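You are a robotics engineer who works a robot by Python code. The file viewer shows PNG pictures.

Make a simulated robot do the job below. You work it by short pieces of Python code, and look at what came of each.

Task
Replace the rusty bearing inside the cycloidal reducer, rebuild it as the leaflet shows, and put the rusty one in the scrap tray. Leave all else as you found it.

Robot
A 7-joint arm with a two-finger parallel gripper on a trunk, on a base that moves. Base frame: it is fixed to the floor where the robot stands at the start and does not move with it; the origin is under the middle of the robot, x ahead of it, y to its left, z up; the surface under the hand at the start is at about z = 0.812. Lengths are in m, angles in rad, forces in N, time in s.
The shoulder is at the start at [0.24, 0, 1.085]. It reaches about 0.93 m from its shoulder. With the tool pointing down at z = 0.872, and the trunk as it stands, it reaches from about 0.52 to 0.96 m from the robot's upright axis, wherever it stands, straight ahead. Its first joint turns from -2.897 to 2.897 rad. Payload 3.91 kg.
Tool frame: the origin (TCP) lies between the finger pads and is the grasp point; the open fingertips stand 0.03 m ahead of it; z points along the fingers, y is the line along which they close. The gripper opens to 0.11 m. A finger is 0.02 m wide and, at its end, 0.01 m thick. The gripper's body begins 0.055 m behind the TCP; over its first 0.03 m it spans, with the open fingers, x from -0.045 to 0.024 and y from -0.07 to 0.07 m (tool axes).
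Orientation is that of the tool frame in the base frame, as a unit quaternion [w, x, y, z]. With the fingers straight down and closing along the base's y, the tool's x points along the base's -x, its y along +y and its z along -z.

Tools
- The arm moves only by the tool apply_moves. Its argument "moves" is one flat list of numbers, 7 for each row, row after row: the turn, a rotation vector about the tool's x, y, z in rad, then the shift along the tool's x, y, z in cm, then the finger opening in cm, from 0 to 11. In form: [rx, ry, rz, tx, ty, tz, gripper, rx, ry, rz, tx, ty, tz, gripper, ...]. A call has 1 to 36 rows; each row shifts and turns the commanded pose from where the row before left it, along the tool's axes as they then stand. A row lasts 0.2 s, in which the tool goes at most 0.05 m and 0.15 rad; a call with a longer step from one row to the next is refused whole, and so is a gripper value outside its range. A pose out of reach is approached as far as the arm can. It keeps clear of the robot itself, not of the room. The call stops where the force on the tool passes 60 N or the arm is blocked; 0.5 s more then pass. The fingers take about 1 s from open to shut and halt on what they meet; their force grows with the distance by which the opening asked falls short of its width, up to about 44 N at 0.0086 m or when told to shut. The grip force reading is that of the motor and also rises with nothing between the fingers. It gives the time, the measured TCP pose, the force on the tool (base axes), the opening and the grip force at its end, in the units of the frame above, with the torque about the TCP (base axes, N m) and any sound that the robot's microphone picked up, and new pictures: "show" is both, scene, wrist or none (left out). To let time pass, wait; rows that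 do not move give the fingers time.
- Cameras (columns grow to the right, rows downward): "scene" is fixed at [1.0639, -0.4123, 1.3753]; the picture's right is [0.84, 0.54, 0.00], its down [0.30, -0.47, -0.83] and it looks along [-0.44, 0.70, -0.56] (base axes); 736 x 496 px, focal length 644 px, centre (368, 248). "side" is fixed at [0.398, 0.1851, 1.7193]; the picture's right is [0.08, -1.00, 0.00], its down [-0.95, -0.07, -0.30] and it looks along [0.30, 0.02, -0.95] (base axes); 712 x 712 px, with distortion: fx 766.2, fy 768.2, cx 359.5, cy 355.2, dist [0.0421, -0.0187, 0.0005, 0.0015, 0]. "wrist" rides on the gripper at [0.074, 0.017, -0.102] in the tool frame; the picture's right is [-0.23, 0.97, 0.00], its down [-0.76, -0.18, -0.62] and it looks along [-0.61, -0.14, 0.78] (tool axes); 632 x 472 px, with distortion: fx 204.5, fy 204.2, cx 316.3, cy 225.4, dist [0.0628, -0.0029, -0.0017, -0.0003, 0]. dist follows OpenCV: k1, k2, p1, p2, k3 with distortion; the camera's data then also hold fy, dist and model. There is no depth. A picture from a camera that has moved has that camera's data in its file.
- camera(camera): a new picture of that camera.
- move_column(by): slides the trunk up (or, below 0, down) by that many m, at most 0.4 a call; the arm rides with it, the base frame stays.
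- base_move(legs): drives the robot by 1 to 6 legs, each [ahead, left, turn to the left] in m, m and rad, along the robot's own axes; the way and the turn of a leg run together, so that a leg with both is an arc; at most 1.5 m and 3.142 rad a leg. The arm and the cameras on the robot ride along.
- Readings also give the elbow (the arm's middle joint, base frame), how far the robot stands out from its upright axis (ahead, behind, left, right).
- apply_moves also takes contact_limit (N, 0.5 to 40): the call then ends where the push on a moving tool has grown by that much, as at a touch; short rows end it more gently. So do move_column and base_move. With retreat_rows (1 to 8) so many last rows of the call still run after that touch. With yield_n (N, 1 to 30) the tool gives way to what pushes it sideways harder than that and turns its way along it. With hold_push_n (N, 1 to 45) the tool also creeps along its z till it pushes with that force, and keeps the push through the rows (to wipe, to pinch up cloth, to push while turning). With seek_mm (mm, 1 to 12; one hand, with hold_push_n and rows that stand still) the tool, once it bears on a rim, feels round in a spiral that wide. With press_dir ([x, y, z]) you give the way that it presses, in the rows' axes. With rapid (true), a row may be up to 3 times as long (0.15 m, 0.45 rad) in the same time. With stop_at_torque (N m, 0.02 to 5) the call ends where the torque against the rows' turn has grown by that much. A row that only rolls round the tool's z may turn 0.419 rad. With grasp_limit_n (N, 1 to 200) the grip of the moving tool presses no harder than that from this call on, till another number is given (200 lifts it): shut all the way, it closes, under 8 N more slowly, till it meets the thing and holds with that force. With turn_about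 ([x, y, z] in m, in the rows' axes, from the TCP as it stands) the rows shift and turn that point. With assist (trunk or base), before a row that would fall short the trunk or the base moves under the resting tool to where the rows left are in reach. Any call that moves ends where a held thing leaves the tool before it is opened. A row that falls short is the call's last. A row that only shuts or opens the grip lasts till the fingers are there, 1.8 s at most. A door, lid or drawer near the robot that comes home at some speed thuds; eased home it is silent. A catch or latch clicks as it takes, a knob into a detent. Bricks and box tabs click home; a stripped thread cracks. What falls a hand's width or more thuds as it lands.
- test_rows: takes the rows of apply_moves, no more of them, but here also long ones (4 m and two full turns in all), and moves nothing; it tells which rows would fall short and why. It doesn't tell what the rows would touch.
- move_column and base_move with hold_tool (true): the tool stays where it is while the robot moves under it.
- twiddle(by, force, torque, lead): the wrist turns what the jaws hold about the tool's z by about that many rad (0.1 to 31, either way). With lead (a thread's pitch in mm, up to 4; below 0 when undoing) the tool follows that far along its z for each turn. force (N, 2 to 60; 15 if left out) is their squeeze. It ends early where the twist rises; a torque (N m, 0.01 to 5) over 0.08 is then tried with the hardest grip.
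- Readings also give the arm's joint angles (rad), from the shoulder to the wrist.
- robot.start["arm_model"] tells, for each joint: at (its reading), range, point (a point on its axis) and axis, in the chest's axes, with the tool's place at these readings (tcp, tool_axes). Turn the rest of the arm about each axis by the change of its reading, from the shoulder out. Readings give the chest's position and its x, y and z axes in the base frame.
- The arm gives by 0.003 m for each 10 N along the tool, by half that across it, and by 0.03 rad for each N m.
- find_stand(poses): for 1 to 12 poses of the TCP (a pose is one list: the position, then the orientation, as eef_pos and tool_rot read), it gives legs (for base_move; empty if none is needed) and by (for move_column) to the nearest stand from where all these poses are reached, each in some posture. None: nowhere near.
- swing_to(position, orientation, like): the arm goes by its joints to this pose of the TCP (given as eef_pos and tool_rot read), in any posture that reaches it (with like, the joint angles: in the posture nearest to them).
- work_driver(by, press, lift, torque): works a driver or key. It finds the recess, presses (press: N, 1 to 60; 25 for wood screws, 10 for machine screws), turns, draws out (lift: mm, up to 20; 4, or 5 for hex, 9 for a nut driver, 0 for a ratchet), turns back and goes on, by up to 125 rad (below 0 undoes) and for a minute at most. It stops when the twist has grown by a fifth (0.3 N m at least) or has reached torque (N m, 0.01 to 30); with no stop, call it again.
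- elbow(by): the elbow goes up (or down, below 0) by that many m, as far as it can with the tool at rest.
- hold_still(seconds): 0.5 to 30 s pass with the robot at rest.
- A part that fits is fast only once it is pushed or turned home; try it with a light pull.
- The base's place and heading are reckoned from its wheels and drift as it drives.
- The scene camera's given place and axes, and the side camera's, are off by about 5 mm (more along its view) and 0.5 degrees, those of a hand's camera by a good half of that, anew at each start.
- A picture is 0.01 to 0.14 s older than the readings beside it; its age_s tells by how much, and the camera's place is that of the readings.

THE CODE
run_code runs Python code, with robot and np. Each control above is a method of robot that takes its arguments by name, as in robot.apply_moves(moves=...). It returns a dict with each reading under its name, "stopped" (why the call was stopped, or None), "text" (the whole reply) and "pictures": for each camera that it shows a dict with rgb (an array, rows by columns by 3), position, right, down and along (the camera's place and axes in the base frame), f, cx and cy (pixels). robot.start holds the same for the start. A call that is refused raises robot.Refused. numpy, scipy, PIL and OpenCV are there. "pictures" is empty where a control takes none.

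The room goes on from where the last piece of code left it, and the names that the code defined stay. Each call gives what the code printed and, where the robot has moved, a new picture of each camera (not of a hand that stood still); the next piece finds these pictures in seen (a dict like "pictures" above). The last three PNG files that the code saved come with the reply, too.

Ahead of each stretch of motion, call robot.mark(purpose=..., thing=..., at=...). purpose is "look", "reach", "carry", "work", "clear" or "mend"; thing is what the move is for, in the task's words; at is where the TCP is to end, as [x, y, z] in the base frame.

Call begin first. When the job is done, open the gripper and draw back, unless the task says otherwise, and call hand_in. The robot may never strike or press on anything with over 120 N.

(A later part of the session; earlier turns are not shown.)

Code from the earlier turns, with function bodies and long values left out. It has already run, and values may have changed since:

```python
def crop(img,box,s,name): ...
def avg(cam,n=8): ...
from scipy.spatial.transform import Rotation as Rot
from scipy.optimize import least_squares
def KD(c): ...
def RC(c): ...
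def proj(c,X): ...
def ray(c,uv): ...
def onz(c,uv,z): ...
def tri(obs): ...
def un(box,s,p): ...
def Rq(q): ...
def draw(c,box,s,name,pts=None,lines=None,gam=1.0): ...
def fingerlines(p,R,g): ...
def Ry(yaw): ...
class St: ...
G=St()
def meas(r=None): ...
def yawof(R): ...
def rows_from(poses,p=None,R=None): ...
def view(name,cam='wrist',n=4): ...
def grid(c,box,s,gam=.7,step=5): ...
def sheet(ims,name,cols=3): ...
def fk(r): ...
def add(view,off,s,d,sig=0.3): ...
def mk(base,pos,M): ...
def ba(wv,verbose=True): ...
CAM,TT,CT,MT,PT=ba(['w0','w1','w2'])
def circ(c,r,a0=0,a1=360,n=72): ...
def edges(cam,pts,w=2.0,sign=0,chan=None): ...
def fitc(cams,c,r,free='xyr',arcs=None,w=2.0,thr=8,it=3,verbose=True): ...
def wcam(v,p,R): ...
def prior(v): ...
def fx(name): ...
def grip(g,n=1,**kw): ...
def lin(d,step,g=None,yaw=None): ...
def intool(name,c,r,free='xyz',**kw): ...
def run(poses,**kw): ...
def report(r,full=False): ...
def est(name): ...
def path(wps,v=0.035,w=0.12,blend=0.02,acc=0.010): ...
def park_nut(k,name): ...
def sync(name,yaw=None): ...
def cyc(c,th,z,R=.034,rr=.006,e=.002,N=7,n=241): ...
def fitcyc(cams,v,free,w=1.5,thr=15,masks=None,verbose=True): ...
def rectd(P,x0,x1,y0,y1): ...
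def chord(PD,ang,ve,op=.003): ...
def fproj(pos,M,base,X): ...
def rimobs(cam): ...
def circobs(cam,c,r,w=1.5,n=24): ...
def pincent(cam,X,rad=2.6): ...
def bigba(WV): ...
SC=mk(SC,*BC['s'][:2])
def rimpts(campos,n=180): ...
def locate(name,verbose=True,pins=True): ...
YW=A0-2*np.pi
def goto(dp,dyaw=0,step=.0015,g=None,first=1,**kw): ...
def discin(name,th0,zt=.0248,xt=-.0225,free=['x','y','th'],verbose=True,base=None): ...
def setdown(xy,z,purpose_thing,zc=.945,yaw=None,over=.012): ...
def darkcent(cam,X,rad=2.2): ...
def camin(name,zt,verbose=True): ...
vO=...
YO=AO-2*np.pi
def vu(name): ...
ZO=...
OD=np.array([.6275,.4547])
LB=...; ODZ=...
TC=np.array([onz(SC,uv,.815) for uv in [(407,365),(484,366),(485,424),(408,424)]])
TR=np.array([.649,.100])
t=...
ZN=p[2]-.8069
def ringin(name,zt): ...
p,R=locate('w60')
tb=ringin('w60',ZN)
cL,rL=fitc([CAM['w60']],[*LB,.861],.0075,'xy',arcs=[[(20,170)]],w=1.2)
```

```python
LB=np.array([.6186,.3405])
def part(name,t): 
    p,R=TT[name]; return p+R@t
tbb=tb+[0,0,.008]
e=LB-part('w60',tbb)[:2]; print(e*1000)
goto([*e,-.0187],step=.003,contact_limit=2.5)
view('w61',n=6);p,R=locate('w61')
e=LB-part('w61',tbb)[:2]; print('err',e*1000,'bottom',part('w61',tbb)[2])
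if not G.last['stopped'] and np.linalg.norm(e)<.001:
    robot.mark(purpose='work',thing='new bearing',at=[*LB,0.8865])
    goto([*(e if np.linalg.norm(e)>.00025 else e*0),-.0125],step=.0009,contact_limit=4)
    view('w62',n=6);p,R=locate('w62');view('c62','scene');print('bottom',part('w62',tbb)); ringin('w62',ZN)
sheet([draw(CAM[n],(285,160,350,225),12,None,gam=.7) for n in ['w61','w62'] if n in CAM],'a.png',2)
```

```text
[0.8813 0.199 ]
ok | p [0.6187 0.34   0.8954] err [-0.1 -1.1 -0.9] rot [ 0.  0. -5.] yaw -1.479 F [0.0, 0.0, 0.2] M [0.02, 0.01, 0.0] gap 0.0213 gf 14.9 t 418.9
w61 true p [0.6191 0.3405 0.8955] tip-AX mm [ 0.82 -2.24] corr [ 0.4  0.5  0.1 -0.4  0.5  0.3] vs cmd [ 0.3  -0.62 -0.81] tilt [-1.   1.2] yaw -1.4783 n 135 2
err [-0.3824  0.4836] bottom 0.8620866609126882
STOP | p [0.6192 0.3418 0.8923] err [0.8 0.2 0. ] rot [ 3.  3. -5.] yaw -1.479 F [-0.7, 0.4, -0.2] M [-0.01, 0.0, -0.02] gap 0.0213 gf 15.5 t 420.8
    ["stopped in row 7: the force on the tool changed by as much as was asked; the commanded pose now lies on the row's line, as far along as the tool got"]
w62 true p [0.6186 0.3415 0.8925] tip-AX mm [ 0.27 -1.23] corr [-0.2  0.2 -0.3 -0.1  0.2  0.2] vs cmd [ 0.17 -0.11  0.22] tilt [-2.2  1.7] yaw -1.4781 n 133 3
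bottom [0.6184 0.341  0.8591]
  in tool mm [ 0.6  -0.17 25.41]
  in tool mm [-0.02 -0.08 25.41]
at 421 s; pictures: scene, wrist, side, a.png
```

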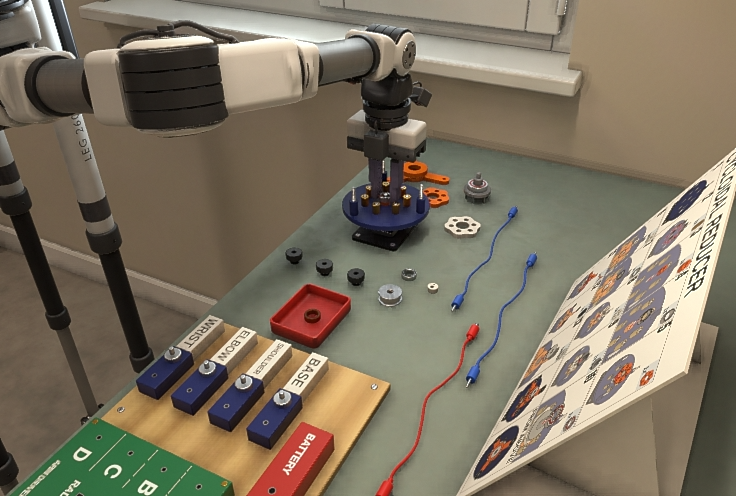

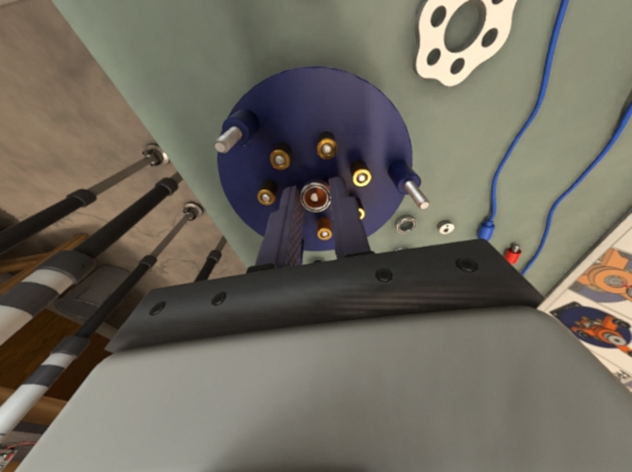

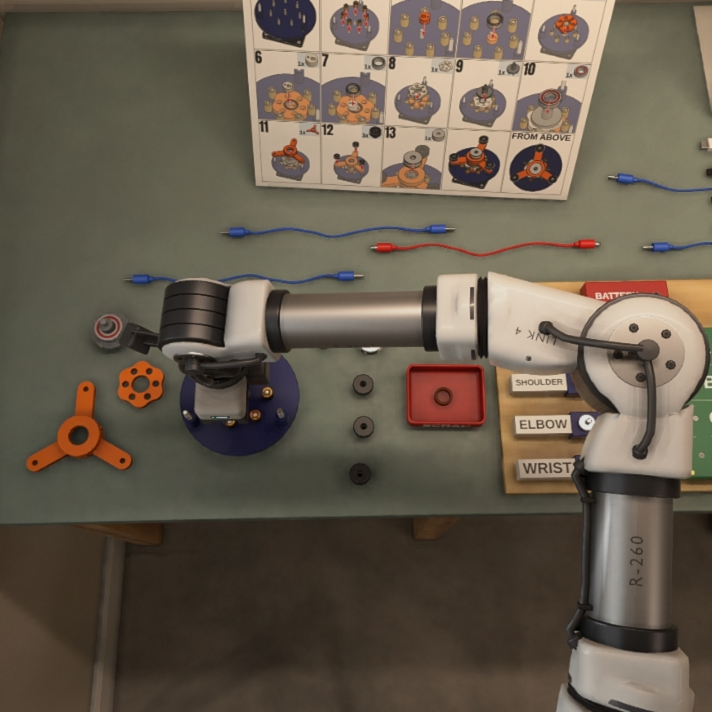

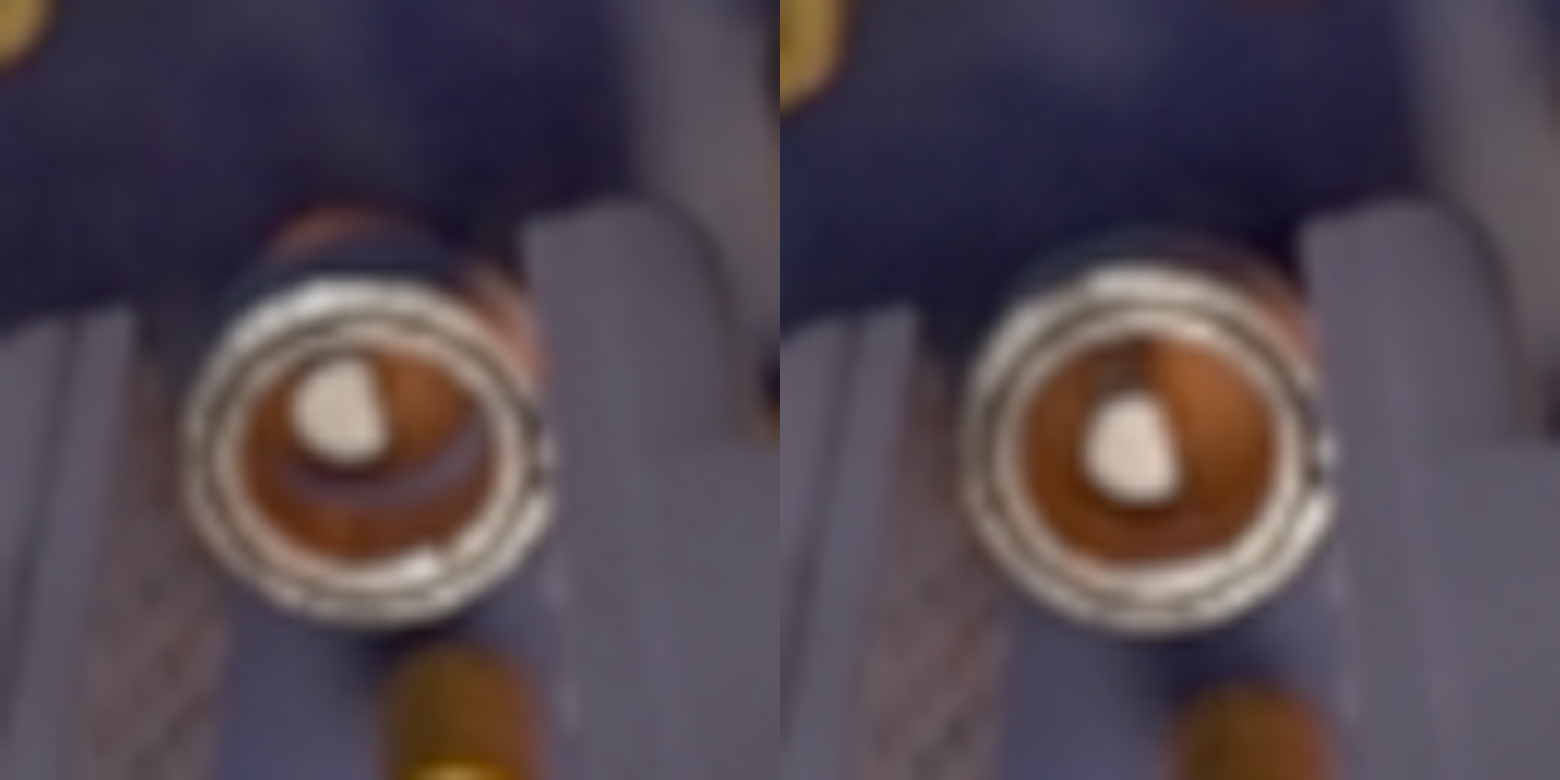

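```python
def fitring(name,t0,rs=(.0112,.0078),fixmid=None,verbose=True):
    p,R=TT[name];cam=CAM[name]
    def pts(x,r):
        Q=Rot.from_rotvec([0,x[3],0]).as_matrix(); a=np.linspace(0,2*np.pi,73)
        return (np.c_[r*np.cos(a),r*np.sin(a),np.full(73,-.004)]@Q.T+x[:3])@R.T+p
    x=np.r_[t0[0],t0[1],t0[2]+.004,0.]
    for k in range(4):
        E=[(r,)+edges(cam,pts(x,r),1.5 if k==0 else 1.0) for r in rs]
        f=lambda x:np.r_[np.concatenate([(((proj(cam,pts(x,r))-e)*nr).sum(1))[g>10] for r,e,nr,g in E]),(x[2]-t0[2]-.004)/.001]
        x=least_squares(f,x,x_scale=[.001,.001,.001,.05],loss='cauchy',f_scale=.25).x
    if verbose: print(name,'mid in tool',(x[:3]*1000).round(2),'tilt deg %.1f'%np.degrees(x[3]),'mid world',(p+R@x[:3]).round(4))
    return x,[pts(x,r) for r in rs]
for n in ['w60','w61','w62']: x,L=fitring(n,tb,rs=(.0112,.0075))
sheet([draw(CAM['w62'],(290,170,345,225),14,None,lines=L,gam=.7),draw(fx('c62'),(368,180,408,220),19,None,gam=.7)],'a.png',2)
```

```text
w60 mid in tool [ 0.07  0.08 28.46] tilt deg -1.7 mid world [0.6179 0.3409 0.8863]
w61 mid in tool [-0.57 -0.12 29.38] tilt deg -3.6 mid world [0.619  0.3399 0.8661]
w62 mid in tool [-0.75 -0.14 29.17] tilt deg -11.1 mid world [0.6184 0.3408 0.8633]
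at 421 s; pictures: a.png
```

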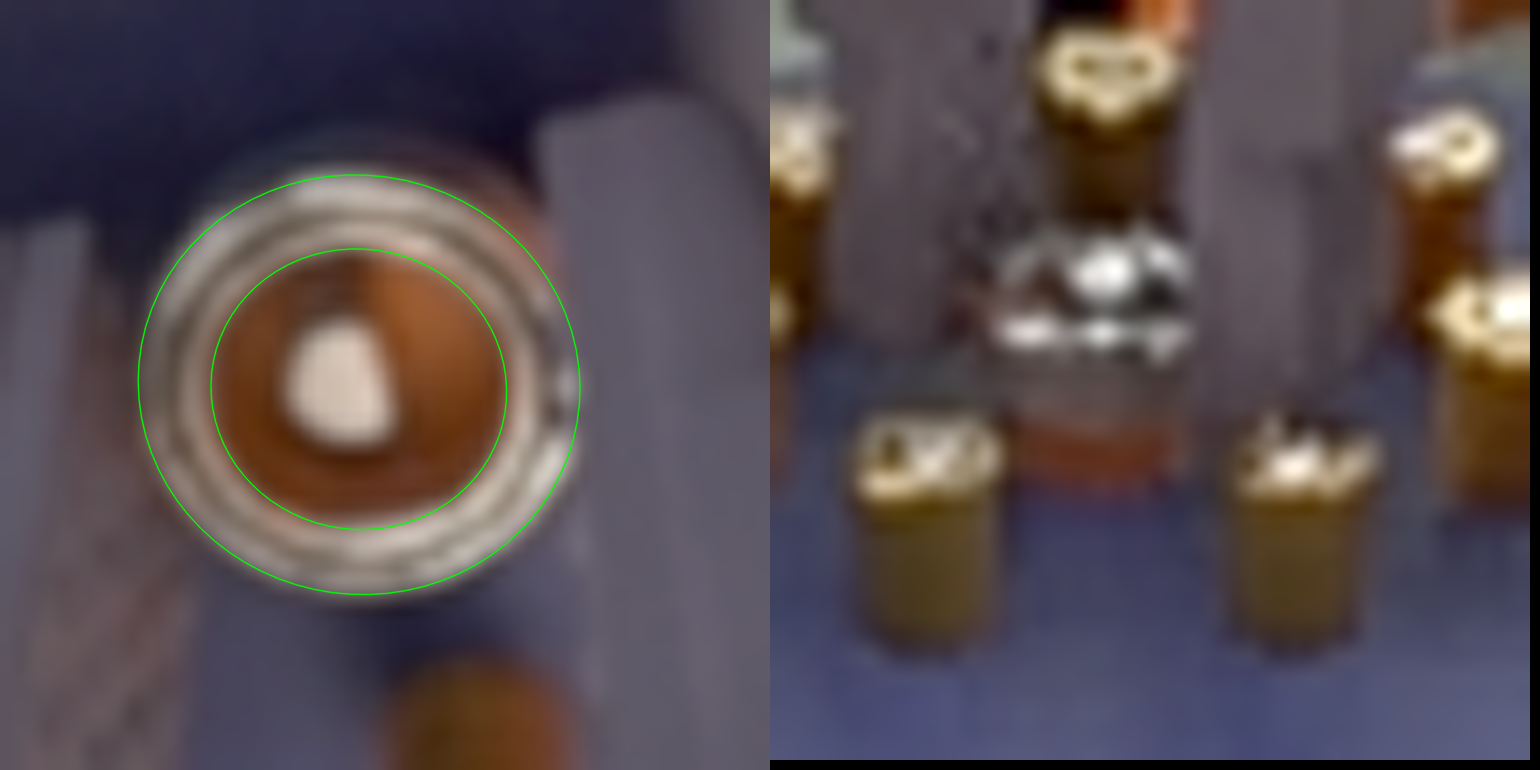

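```python
robot.mark(purpose='mend',thing='new bearing',at=[*LB,0.8865])
ps=[(G.p+[0,-.0006,0],G.R.copy(),0)]*2+[(G.p+[0,-.0006,-.0008*(k+1)],G.R.copy(),0) for k in range(11)]
run(ps,contact_limit=5,grasp_limit_n=9)
view('w63',n=6);p,R=locate('w63');view('c63','scene')
x,L=fitring('w63',tb,rs=(.0112,.0075))
sheet([draw(CAM['w63'],(290,170,345,225),14,None,lines=L,gam=.7),draw(fx('c63'),(368,180,408,220),19,None,gam=.7)],'a.png',2)
```

```text
ok | p [0.6197 0.3422 0.8867] err [1.3 1.2 3.2] rot [ 3.  3. -5.] yaw -1.479 F [0.4, -0.8, 3.9] M [-0.03, 0.02, 0.02] gap 0.0215 gf 9.4 t 423.6
w63 true p [0.6187 0.3407 0.8857] tip-AX mm [ 0.36 -1.97] corr [-0.4 -0.9 -0.5 -0.6  0.1  0.1] vs cmd [ 0.31 -0.27  2.23] tilt [-3.9  2.4] yaw -1.4781 n 133 2
w63 mid in tool [-0.89 -0.22 29.35] tilt deg -5.3 mid world [0.6185 0.3399 0.8564]
at 424 s; pictures: scene, wrist, side, a.png
```

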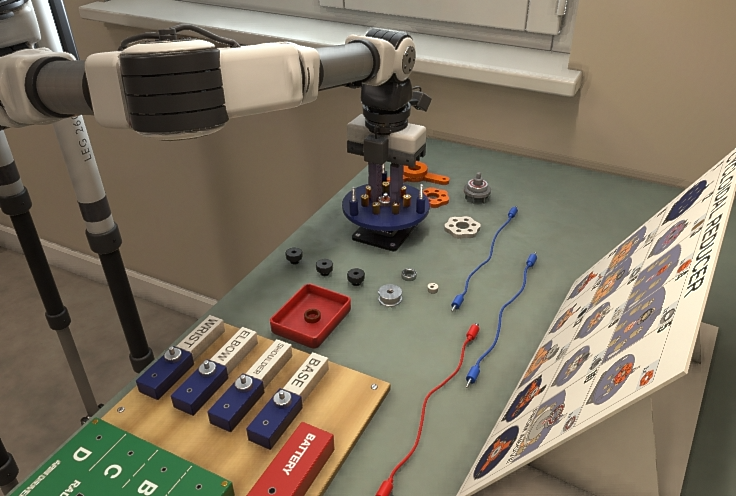

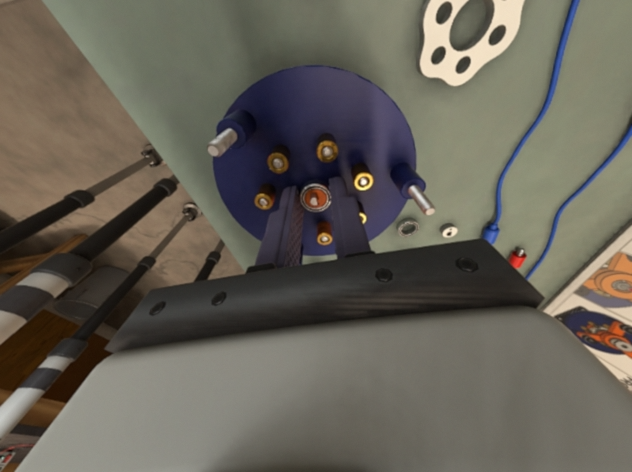

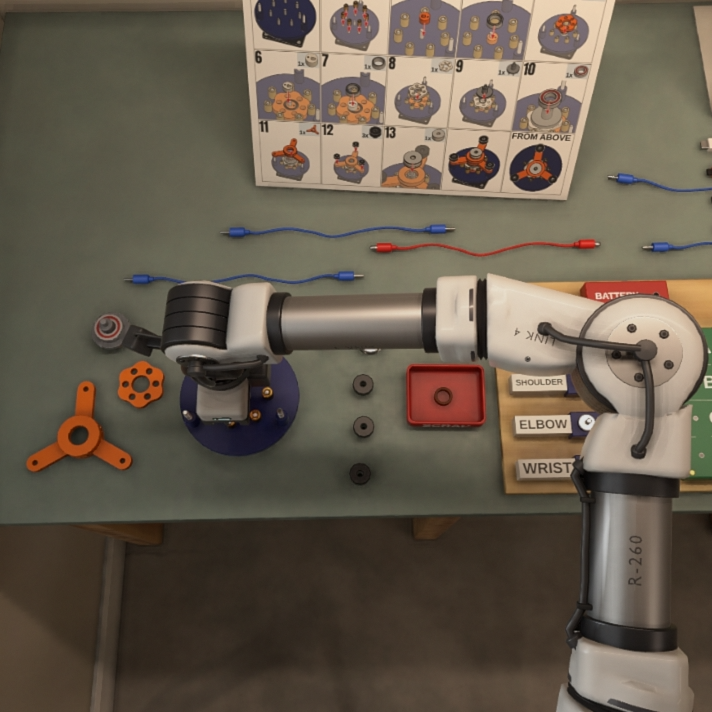

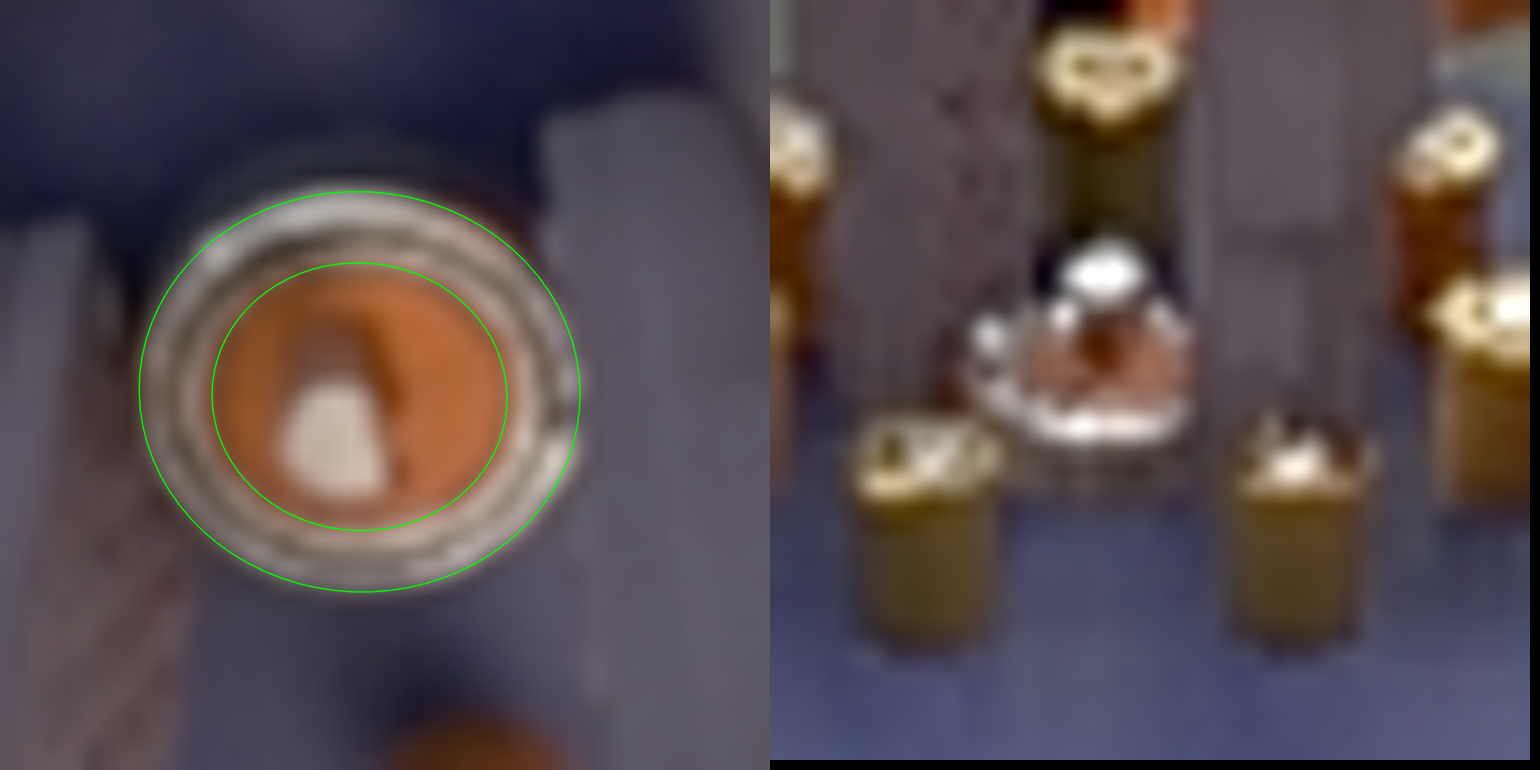

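```python
robot.mark(purpose='clear',thing='new bearing',at=[*LB,0.92])
run([(G.p+[0,0,.0018],G.R.copy(),2.8)]); grip(2.8,2)
print(G.last['finger_gap'])
view('w64',n=6);p,R=locate('w64');fitring('w64',[-.0005,-.0002,p[2]-.861],rs=(.0112,.0075))
robot.mark(purpose='reach',thing='orange cycloidal disc',at=[*OD,ODZ])
run(path([((*G.p[:2],.925),None,None),((*(LB+[.002,.02]),.946),YW-.1,6.2),((*OD,.944),YO,None),((*OD,.846),YO,None)],blend=.02,acc=.009,v=.03))
view('w65',n=6);p,R=est('w65');view('s65','side',8);view('c65','scene',8)
v_,t=discin('w65',vO['th'],zt=.039,xt=.0216,base=vO,free=['x','y','z','th'])
v_,t=discin('w65',vO['th'],zt=p[2]-.8070,xt=.0216,base=vO)
discin('w52',vO['th'],zt=ZO,xt=.0216,base=vO,free=['x','y','z','th'])
draw(fx('c65'),(360,175,415,220),18,'b.png',gam=.8)
```

```text
ok | p [0.6186 0.3406 0.887 ] err [ 0.2 -0.4  1.7] rot [ 3.  3. -5.] yaw -1.479 F [-0.5, 0.5, -0.1] M [-0.03, 0.0, -0.01] gap 0.0319 gf 0.1 t 424.7
ok | p [0.6186 0.3406 0.887 ] err [ 0.2 -0.4  1.7] rot [ 3.  3. -5.] yaw -1.479 F [-0.5, -0.8, -0.4] M [0.02, 0.0, -0.02] gap 0.0299 gf 0.0 t 425.4
    ['mean force: [0.36, -0.43, 0.08]']
0.0299
w64 true p [0.6184 0.3407 0.8864] tip-AX mm [ 0.05 -1.98] corr [ 0.1  0.7 -0.2 -0.3  0.7  0.3] vs cmd [-0.03 -0.25  1.13] tilt [-3.1  1. ] yaw -1.4781 n 129 2
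w64 mid in tool [-0.32  0.2  29.34] tilt deg -3.5 mid world [0.6185 0.3405 0.8571]
ok | p [0.629  0.4546 0.8462] err [ 1.5 -0.1  0.2] rot [ 0. -7. -3.] yaw -1.926 F [-0.9, -0.3, 0.5] M [0.03, 0.02, -0.01] gap 0.0623 gf 0.1 t 428.3
w65 disc in tool mm [22.02  0.41 40.12] th-yaw 175.74 world [0.6367 0.4749 0.8062] th 65.45
w65 disc in tool mm [22.22  0.49 39.3 ] th-yaw 175.80 world [0.6369 0.475  0.8071] th 65.52
w52 disc in tool mm [21.67  0.21 23.81] th-yaw 175.56 world [0.6363 0.4746 0.8074] th 65.45
at 428 s; pictures: scene, wrist, side, b.png
```

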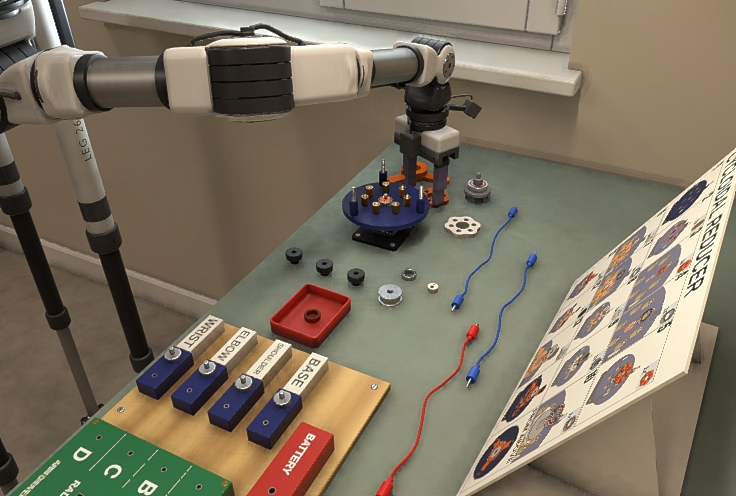

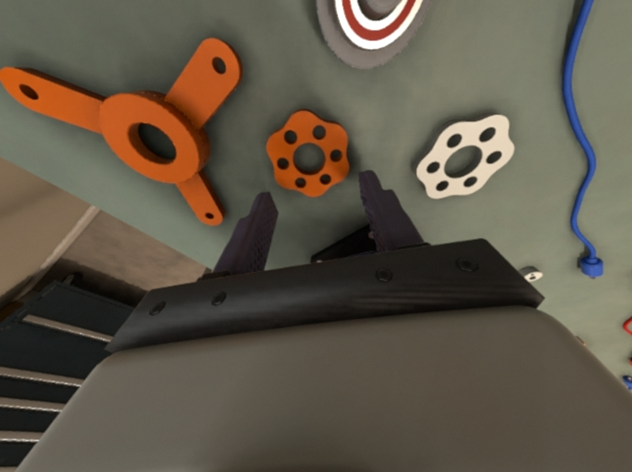

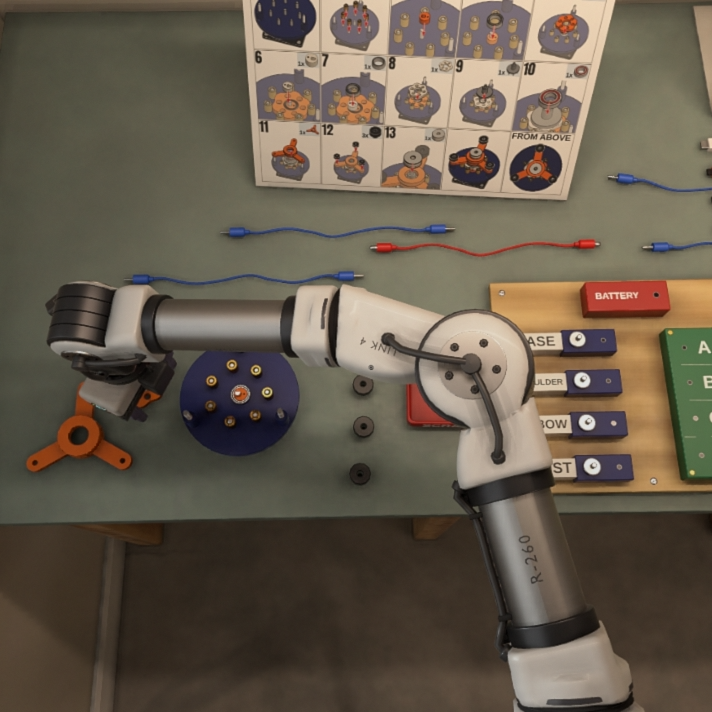

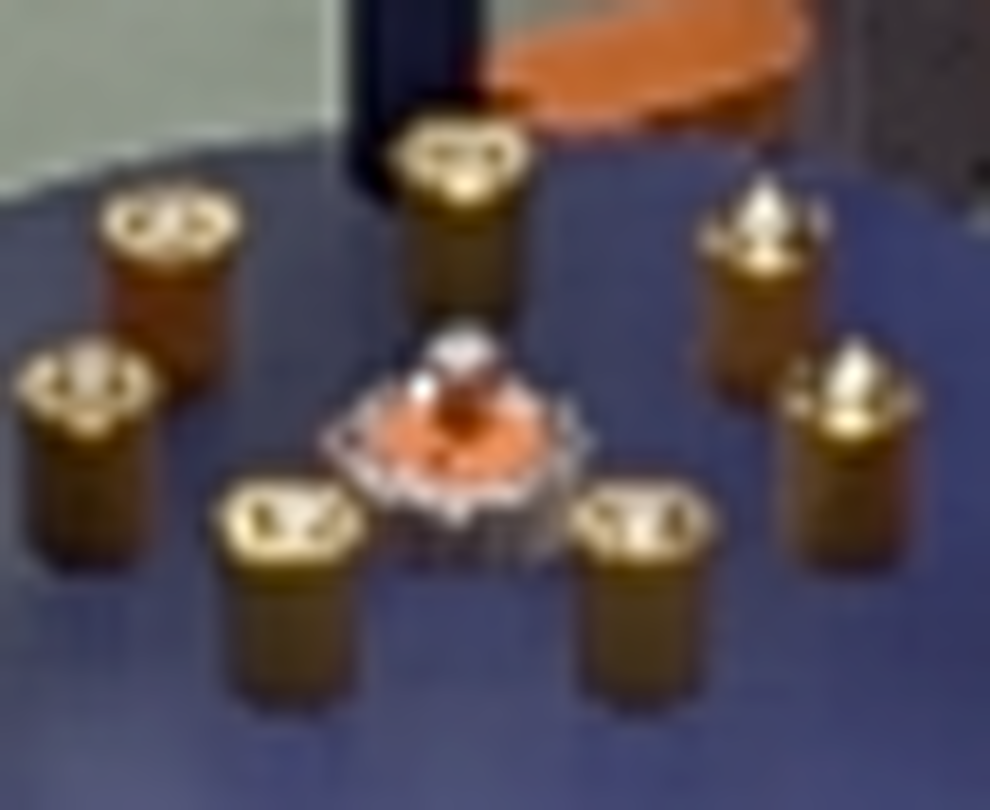

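```python
def servo(name,pt,Rt,step=.002,first=1,gain=1.0,rgain=1.0,g=None,**kw):
    p,R=TT[name]; dp=np.array(pt)-p; dp[:2]*=gain; rv=Rot.from_matrix(Rt@R.T).as_rotvec()*rgain
    print('servo dp',(dp*1000).round(2),'rot',(rv*1000).round(1))
    n=max(first,int(np.ceil(abs(dp[2])/step-1e-9))); ps=[]
    for k in range(n):
        u=min(1,(k+1)/first)
        ps.append((G.p+[dp[0]*u,dp[1]*u,dp[2]*(k+1)/n],Rot.from_rotvec(rv*u).as_matrix()@G.R,G.g if g is None else g))
    return run(ps,**kw)
v_,t=discin('w65',vO['th'],zt=.039,xt=.0216,base=vO,free=['x','y','z','th'])
Rt=Ry(v_['th']-np.radians(175.59)); pt=np.array([v_['x'],v_['y'],v_['z']])-Rt@[.0219,.0002,.0245]
servo('w65',pt,Rt,rgain=.8,contact_limit=3)
view('w66',n=6);est('w66');v_,t=discin('w66',vO['th'],zt=.0245,xt=.0219,base=vO,free=['x','y','z','th'])
```

```text
w65 disc in tool mm [22.02  0.41 40.12] th-yaw 175.74 world [0.6367 0.4749 0.8062] th 65.45
servo dp [  0.58   0.03 -15.56] rot [-0.2  5.7  2.1]
ok | p [0.6281 0.4531 0.8325] err [ 0.  -1.6  2.1] rot [ 2.  3. -5.] yaw -1.926 F [-0.2, 0.2, 0.7] M [-0.01, -0.01, -0.02] gap 0.0623 gf 0.1 t 430.2
w66 disc in tool mm [22.75  0.   24.87] th-yaw 175.70 world [0.6358 0.4744 0.807 ] th 65.44
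at 430 s; pictures: scene, wrist, side
```

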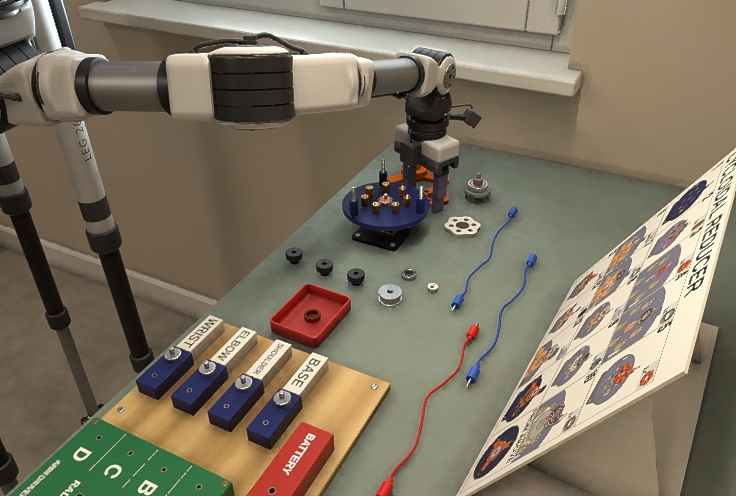

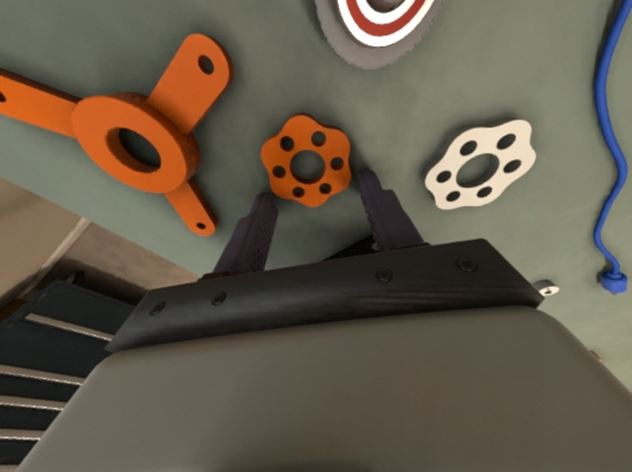

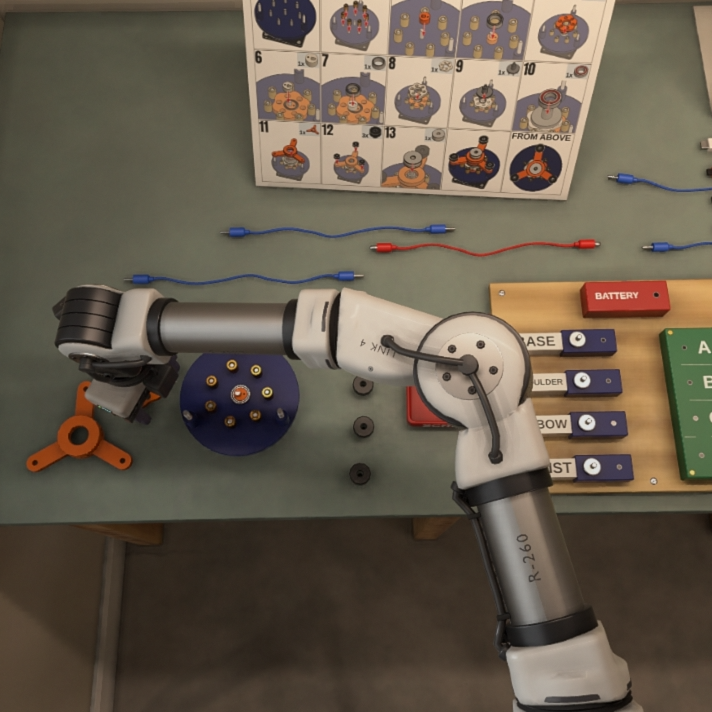

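```python
run([(G.p+G.R@[.0008,-.0001,0],G.R.copy(),G.g)]*2)
view('w67',n=6);est('w67');v_,t=discin('w67',vO['th'],zt=.0245,xt=.0219,base=vO,free=['x','y','z','th'])
if .0214<t[0]<.0224:
    grip(0,grasp_limit_n=22)
    view('w68',n=6);est('w68');v_,t=discin('w68',vO['th'],zt=.0245,xt=.0219,base=vO,free=['x','y','z','th'])
```

```text
ok | p [0.6289 0.4555 0.8307] err [ 0.6 -0.   0.3] rot [ 2.  3. -3.] yaw -1.923 F [0.6, -0.8, 0.0] M [-0.01, 0.01, 0.04] gap 0.0623 gf 0.2 t 430.7
w67 disc in tool mm [21.84 -0.35 24.08] th-yaw 175.73 world [0.6349 0.4761 0.8072] th 65.56
ok | p [0.6294 0.4546 0.8311] err [ 1.1 -0.9  0.7] rot [ 2.  3. -3.] yaw -1.923 F [0.0, 0.1, -0.1] M [-0.01, -0.01, -0.03] gap 0.0518 gf 18.4 t 431.9
    ['mean force: [0.14, 0.04, -0.13]']
w68 disc in tool mm [21.73  0.2  24.04] th-yaw 175.81 world [0.6361 0.4745 0.8075] th 65.62
at 432 s; pictures: scene, wrist, side
```

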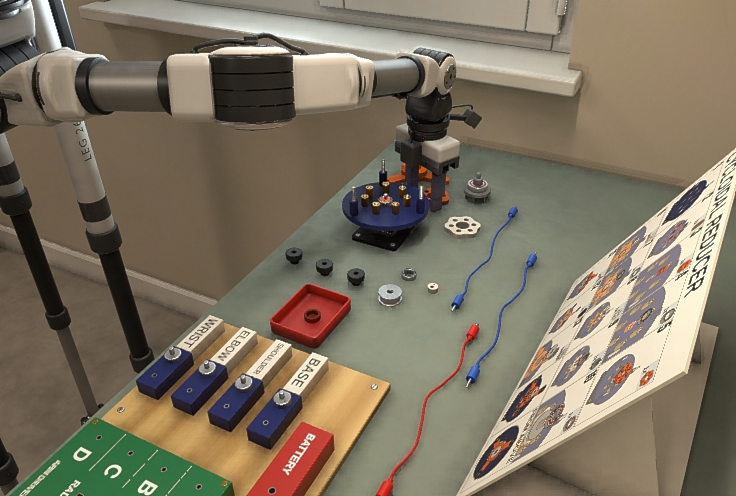

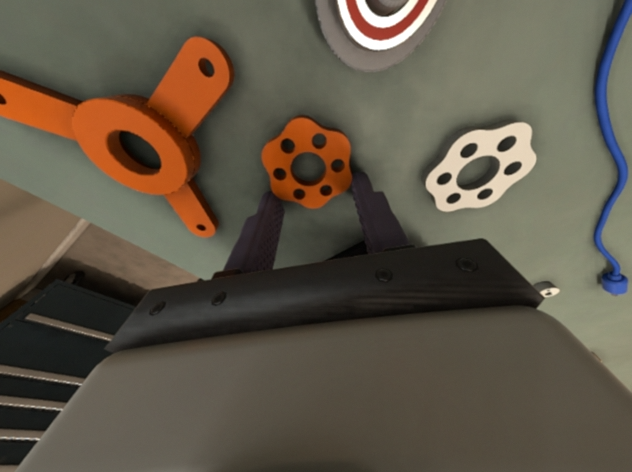

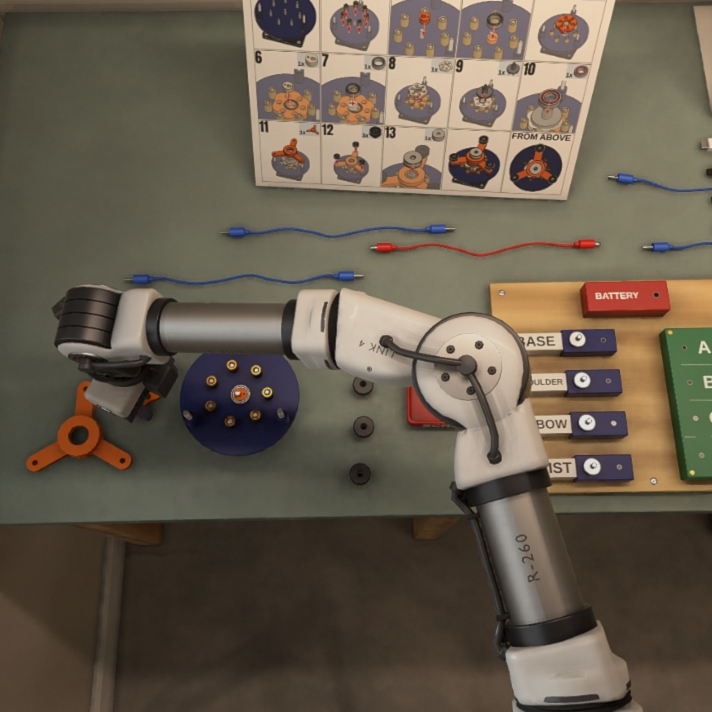

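```python
tO=t.copy();dthO=np.radians(175.8)
OT=np.array([.6183,.3407]);thO=np.radians(65.4)
RtO=Ry(thO-dthO);ptO=np.array([*OT,.861])-RtO@tO;print(ptO)
robot.mark(purpose='carry',thing='orange cycloidal disc',at=list(ptO))
Rc=Rot.from_euler('z',yawof(RtO)-yawof(G.R)).as_matrix()@G.R
run(path([((*G.p[:2],.948),None,None),((*(ptO[:2]-[.0004,0]),.946),Rc,None),((*(ptO[:2]-[.0004,0]),.9035),None,None)],blend=.02,acc=.008,v=.03))
def dcheck(name,base,tt,T,th,n=6):
    view(name,n=n);p,R=locate(name)
    v_,t=discin(name,th,zt=tt[2],xt=tt[0],base=base)
    e=T-[v_['x'],v_['y']]; print('   need mm',(e*1000).round(2),'dth deg %.2f'%np.degrees(th-v_['th']),'bottom %.4f'%(v_['z']-.008))
    return e,th-v_['th'],v_['z']-.008
e,dth,zb=dcheck('w69',vO,tO,OT,thO)
draw(CAM['w69'],(245,85,385,225),8,'a.png',gam=.8)
```

```text
[0.6105 0.3204 0.885 ]
ok | p [0.6103 0.3207 0.9056] err [0.2 0.3 2.1] rot [2. 3. 1.] yaw -1.926 F [-1.3, 0.4, -0.3] M [0.03, 0.04, 0.01] gap 0.0518 gf 19.0 t 435.0
w69 true p [0.6099 0.3202 0.9052] tip-AX mm [ -8.52 -22.52] corr [ 0.3  0.1  0.1 -0.2  0.1 -0. ] vs cmd [-0.2  -0.21  1.7 ] tilt [-7.7  0.8] yaw -1.9254 n 136 2
w69 disc in tool mm [21.69  0.14 24.04] th-yaw 175.83 world [0.6174 0.3405 0.8811] th 65.51
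   need mm [0.88 0.19] dth deg -0.11 bottom 0.8731
at 435 s; pictures: scene, wrist, side, a.png
```

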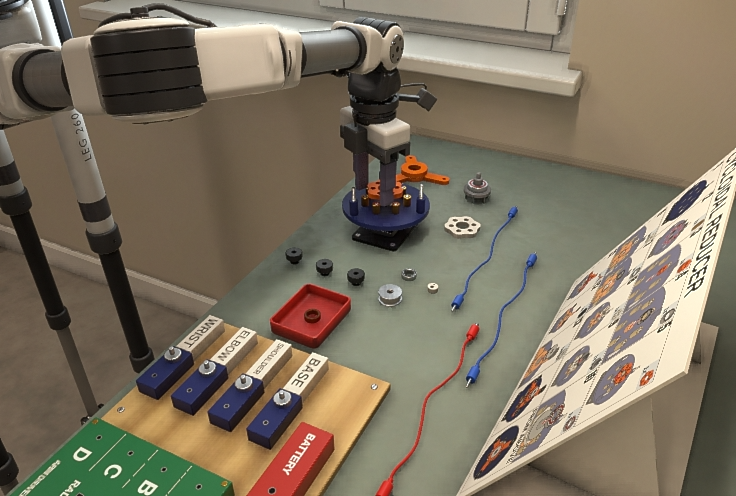

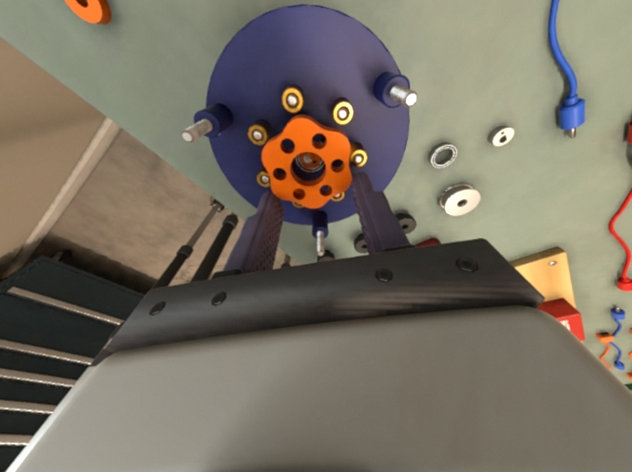

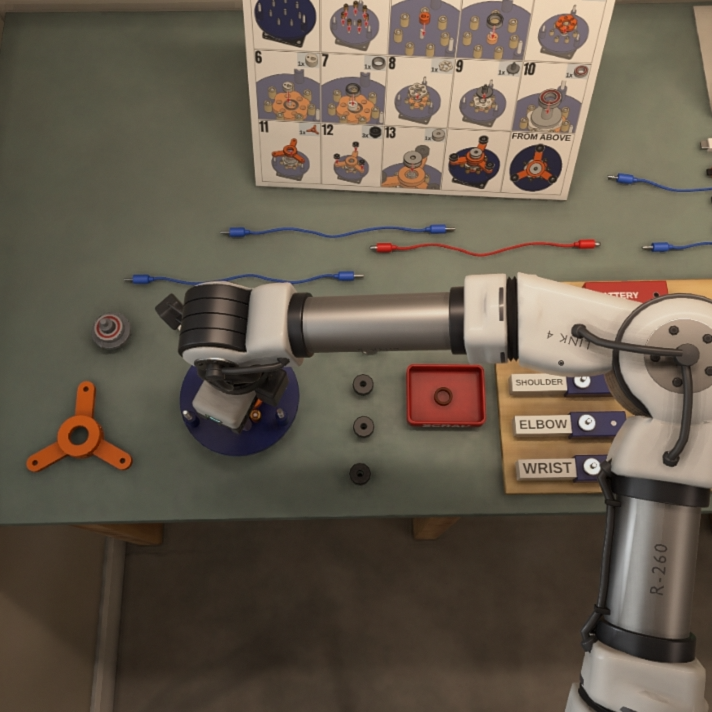

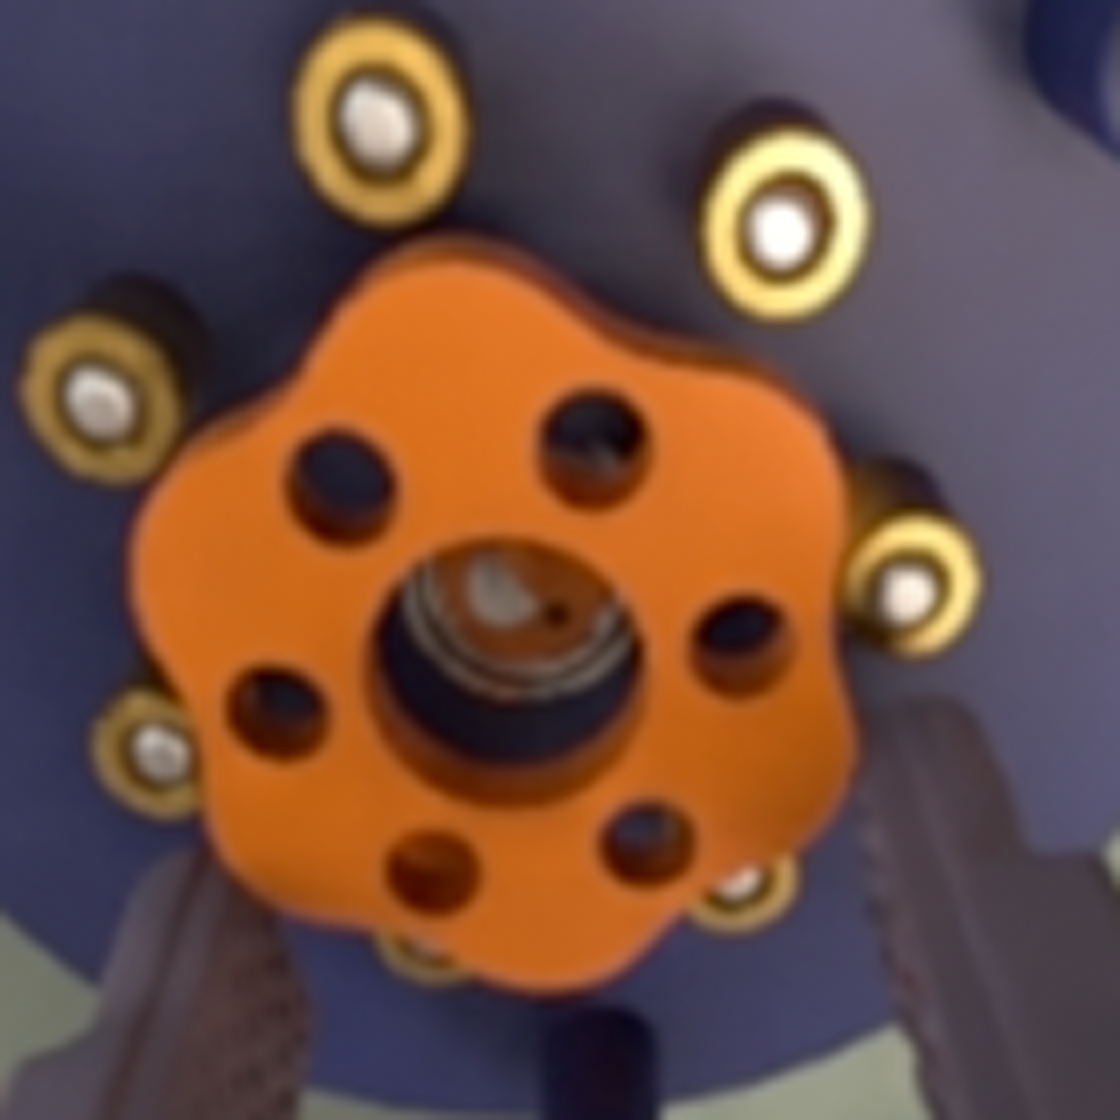

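```python
goto([*e,-.0027],dth,step=.001,contact_limit=2)
e,dth,zb=dcheck('w70',vO,tO,OT,thO)
if np.linalg.norm(e)>.00022:
    run([(G.p+[*e,0],G.R.copy(),G.g)]*2)
    e,dth,zb=dcheck('w71',vO,tO,OT,thO)
if np.linalg.norm(e)<.0003:
    robot.mark(purpose='work',thing='orange cycloidal disc',at=list(ptO))
    goto([0,0,.8628-zb],step=.0008,contact_limit=2)
    e,dth,zb=dcheck('w72',vO,tO,OT,thO)
    draw(CAM['w72'],(245,85,385,225),8,'a.png',gam=.8)
```

```text
ok | p [0.6118 0.3212 0.9032] err [0.8 0.6 2.4] rot [ 0.  2. -3.] yaw -1.932 F [0.1, -0.3, -1.0] M [0.0, 0.01, -0.03] gap 0.0518 gf 19.1 t 435.9
w70 true p [0.6113 0.3207 0.9026] tip-AX mm [ -7.11 -22.01] corr [ 0.4  0.3 -0.3 -0.  -0.4 -0.8] vs cmd [0.29 0.14 1.8 ] tilt [-6.3  0.2] yaw -1.9321 n 136 4
w70 disc in tool mm [21.7   0.15 24.04] th-yaw 175.88 world [0.619  0.341  0.8785] th 65.18
   need mm [-0.67 -0.28] dth deg 0.22 bottom 0.8705
ok | p [0.6118 0.3211 0.9033] err [1.4 0.8 2.5] rot [ 2.  3. -5.] yaw -1.933 F [-0.2, -0.5, 0.2] M [-0.03, -0.03, 0.02] gap 0.0518 gf 19.1 t 436.4
w71 true p [0.6111 0.3205 0.9023] tip-AX mm [ -7.36 -22.27] corr [ 0.1  0.1 -0.7 -0.2 -0.5 -0.8] vs cmd [0.72 0.14 1.45] tilt [-6.9  0.9] yaw -1.9330 n 135 4
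w71 disc in tool mm [21.7   0.14 24.04] th-yaw 175.88 world [0.6187 0.3407 0.8782] th 65.13
   need mm [-0.43 -0.02] dth deg 0.27 bottom 0.8702
at 436 s; pictures: scene, wrist, side
```

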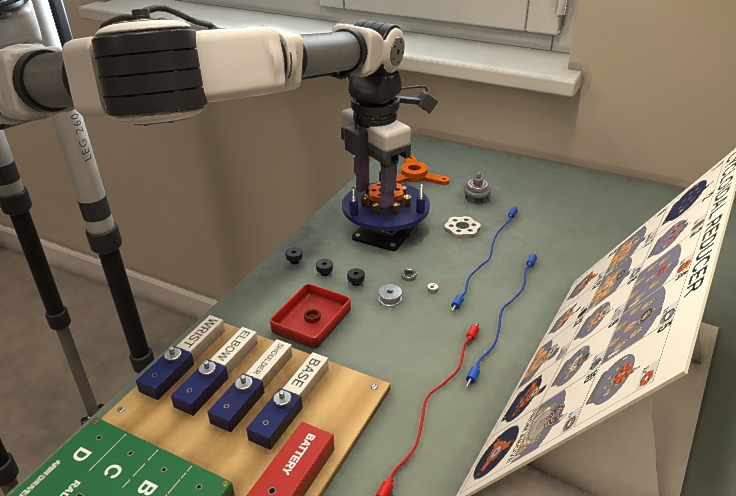

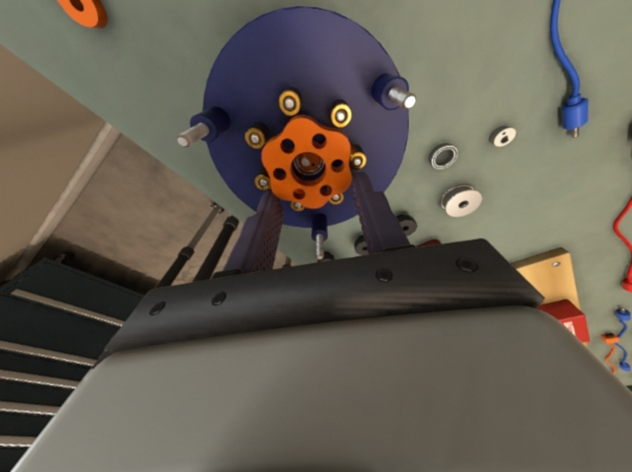

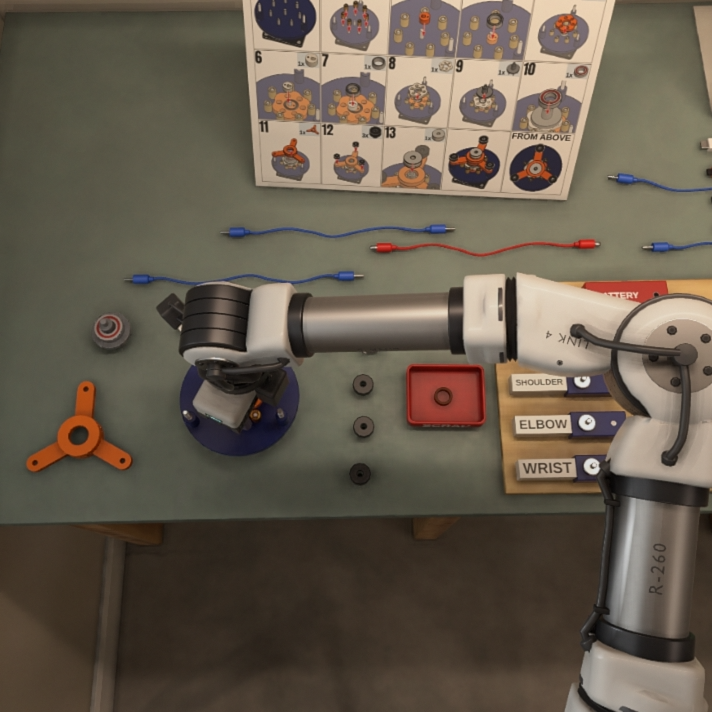

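```python
robot.mark(purpose='work',thing='orange cycloidal disc',at=list(ptO))
goto([-.0003,0,.8626-zb],.002,step=.0007,contact_limit=2)
e,dth,zb=dcheck('w72',vO,tO,OT,thO)
draw(CAM['w72'],(245,85,385,225),8,'a.png',gam=.8)
```

```text
ok | p [0.6111 0.3201 0.8944] err [ 1.  -0.2  1.2] rot [ 2.  3. -5.] yaw -1.932 F [-0.5, 0.0, -0.9] M [0.0, 0.01, 0.0] gap 0.0518 gf 18.7 t 438.9
w72 true p [0.6101 0.3197 0.8945] tip-AX mm [ -8.37 -22.99] corr [-0.5  0.1 -0.2 -0.2 -0.5 -0.7] vs cmd [ 0.   -0.61  1.3 ] tilt [-6.6  1.8] yaw -1.9321 n 123 4
w72 disc in tool mm [21.73  0.14 24.04] th-yaw 175.83 world [0.6177 0.34   0.8705] th 65.13
   need mm [0.6  0.68] dth deg 0.27 bottom 0.8625
at 439 s; pictures: scene, wrist, side, a.png
```

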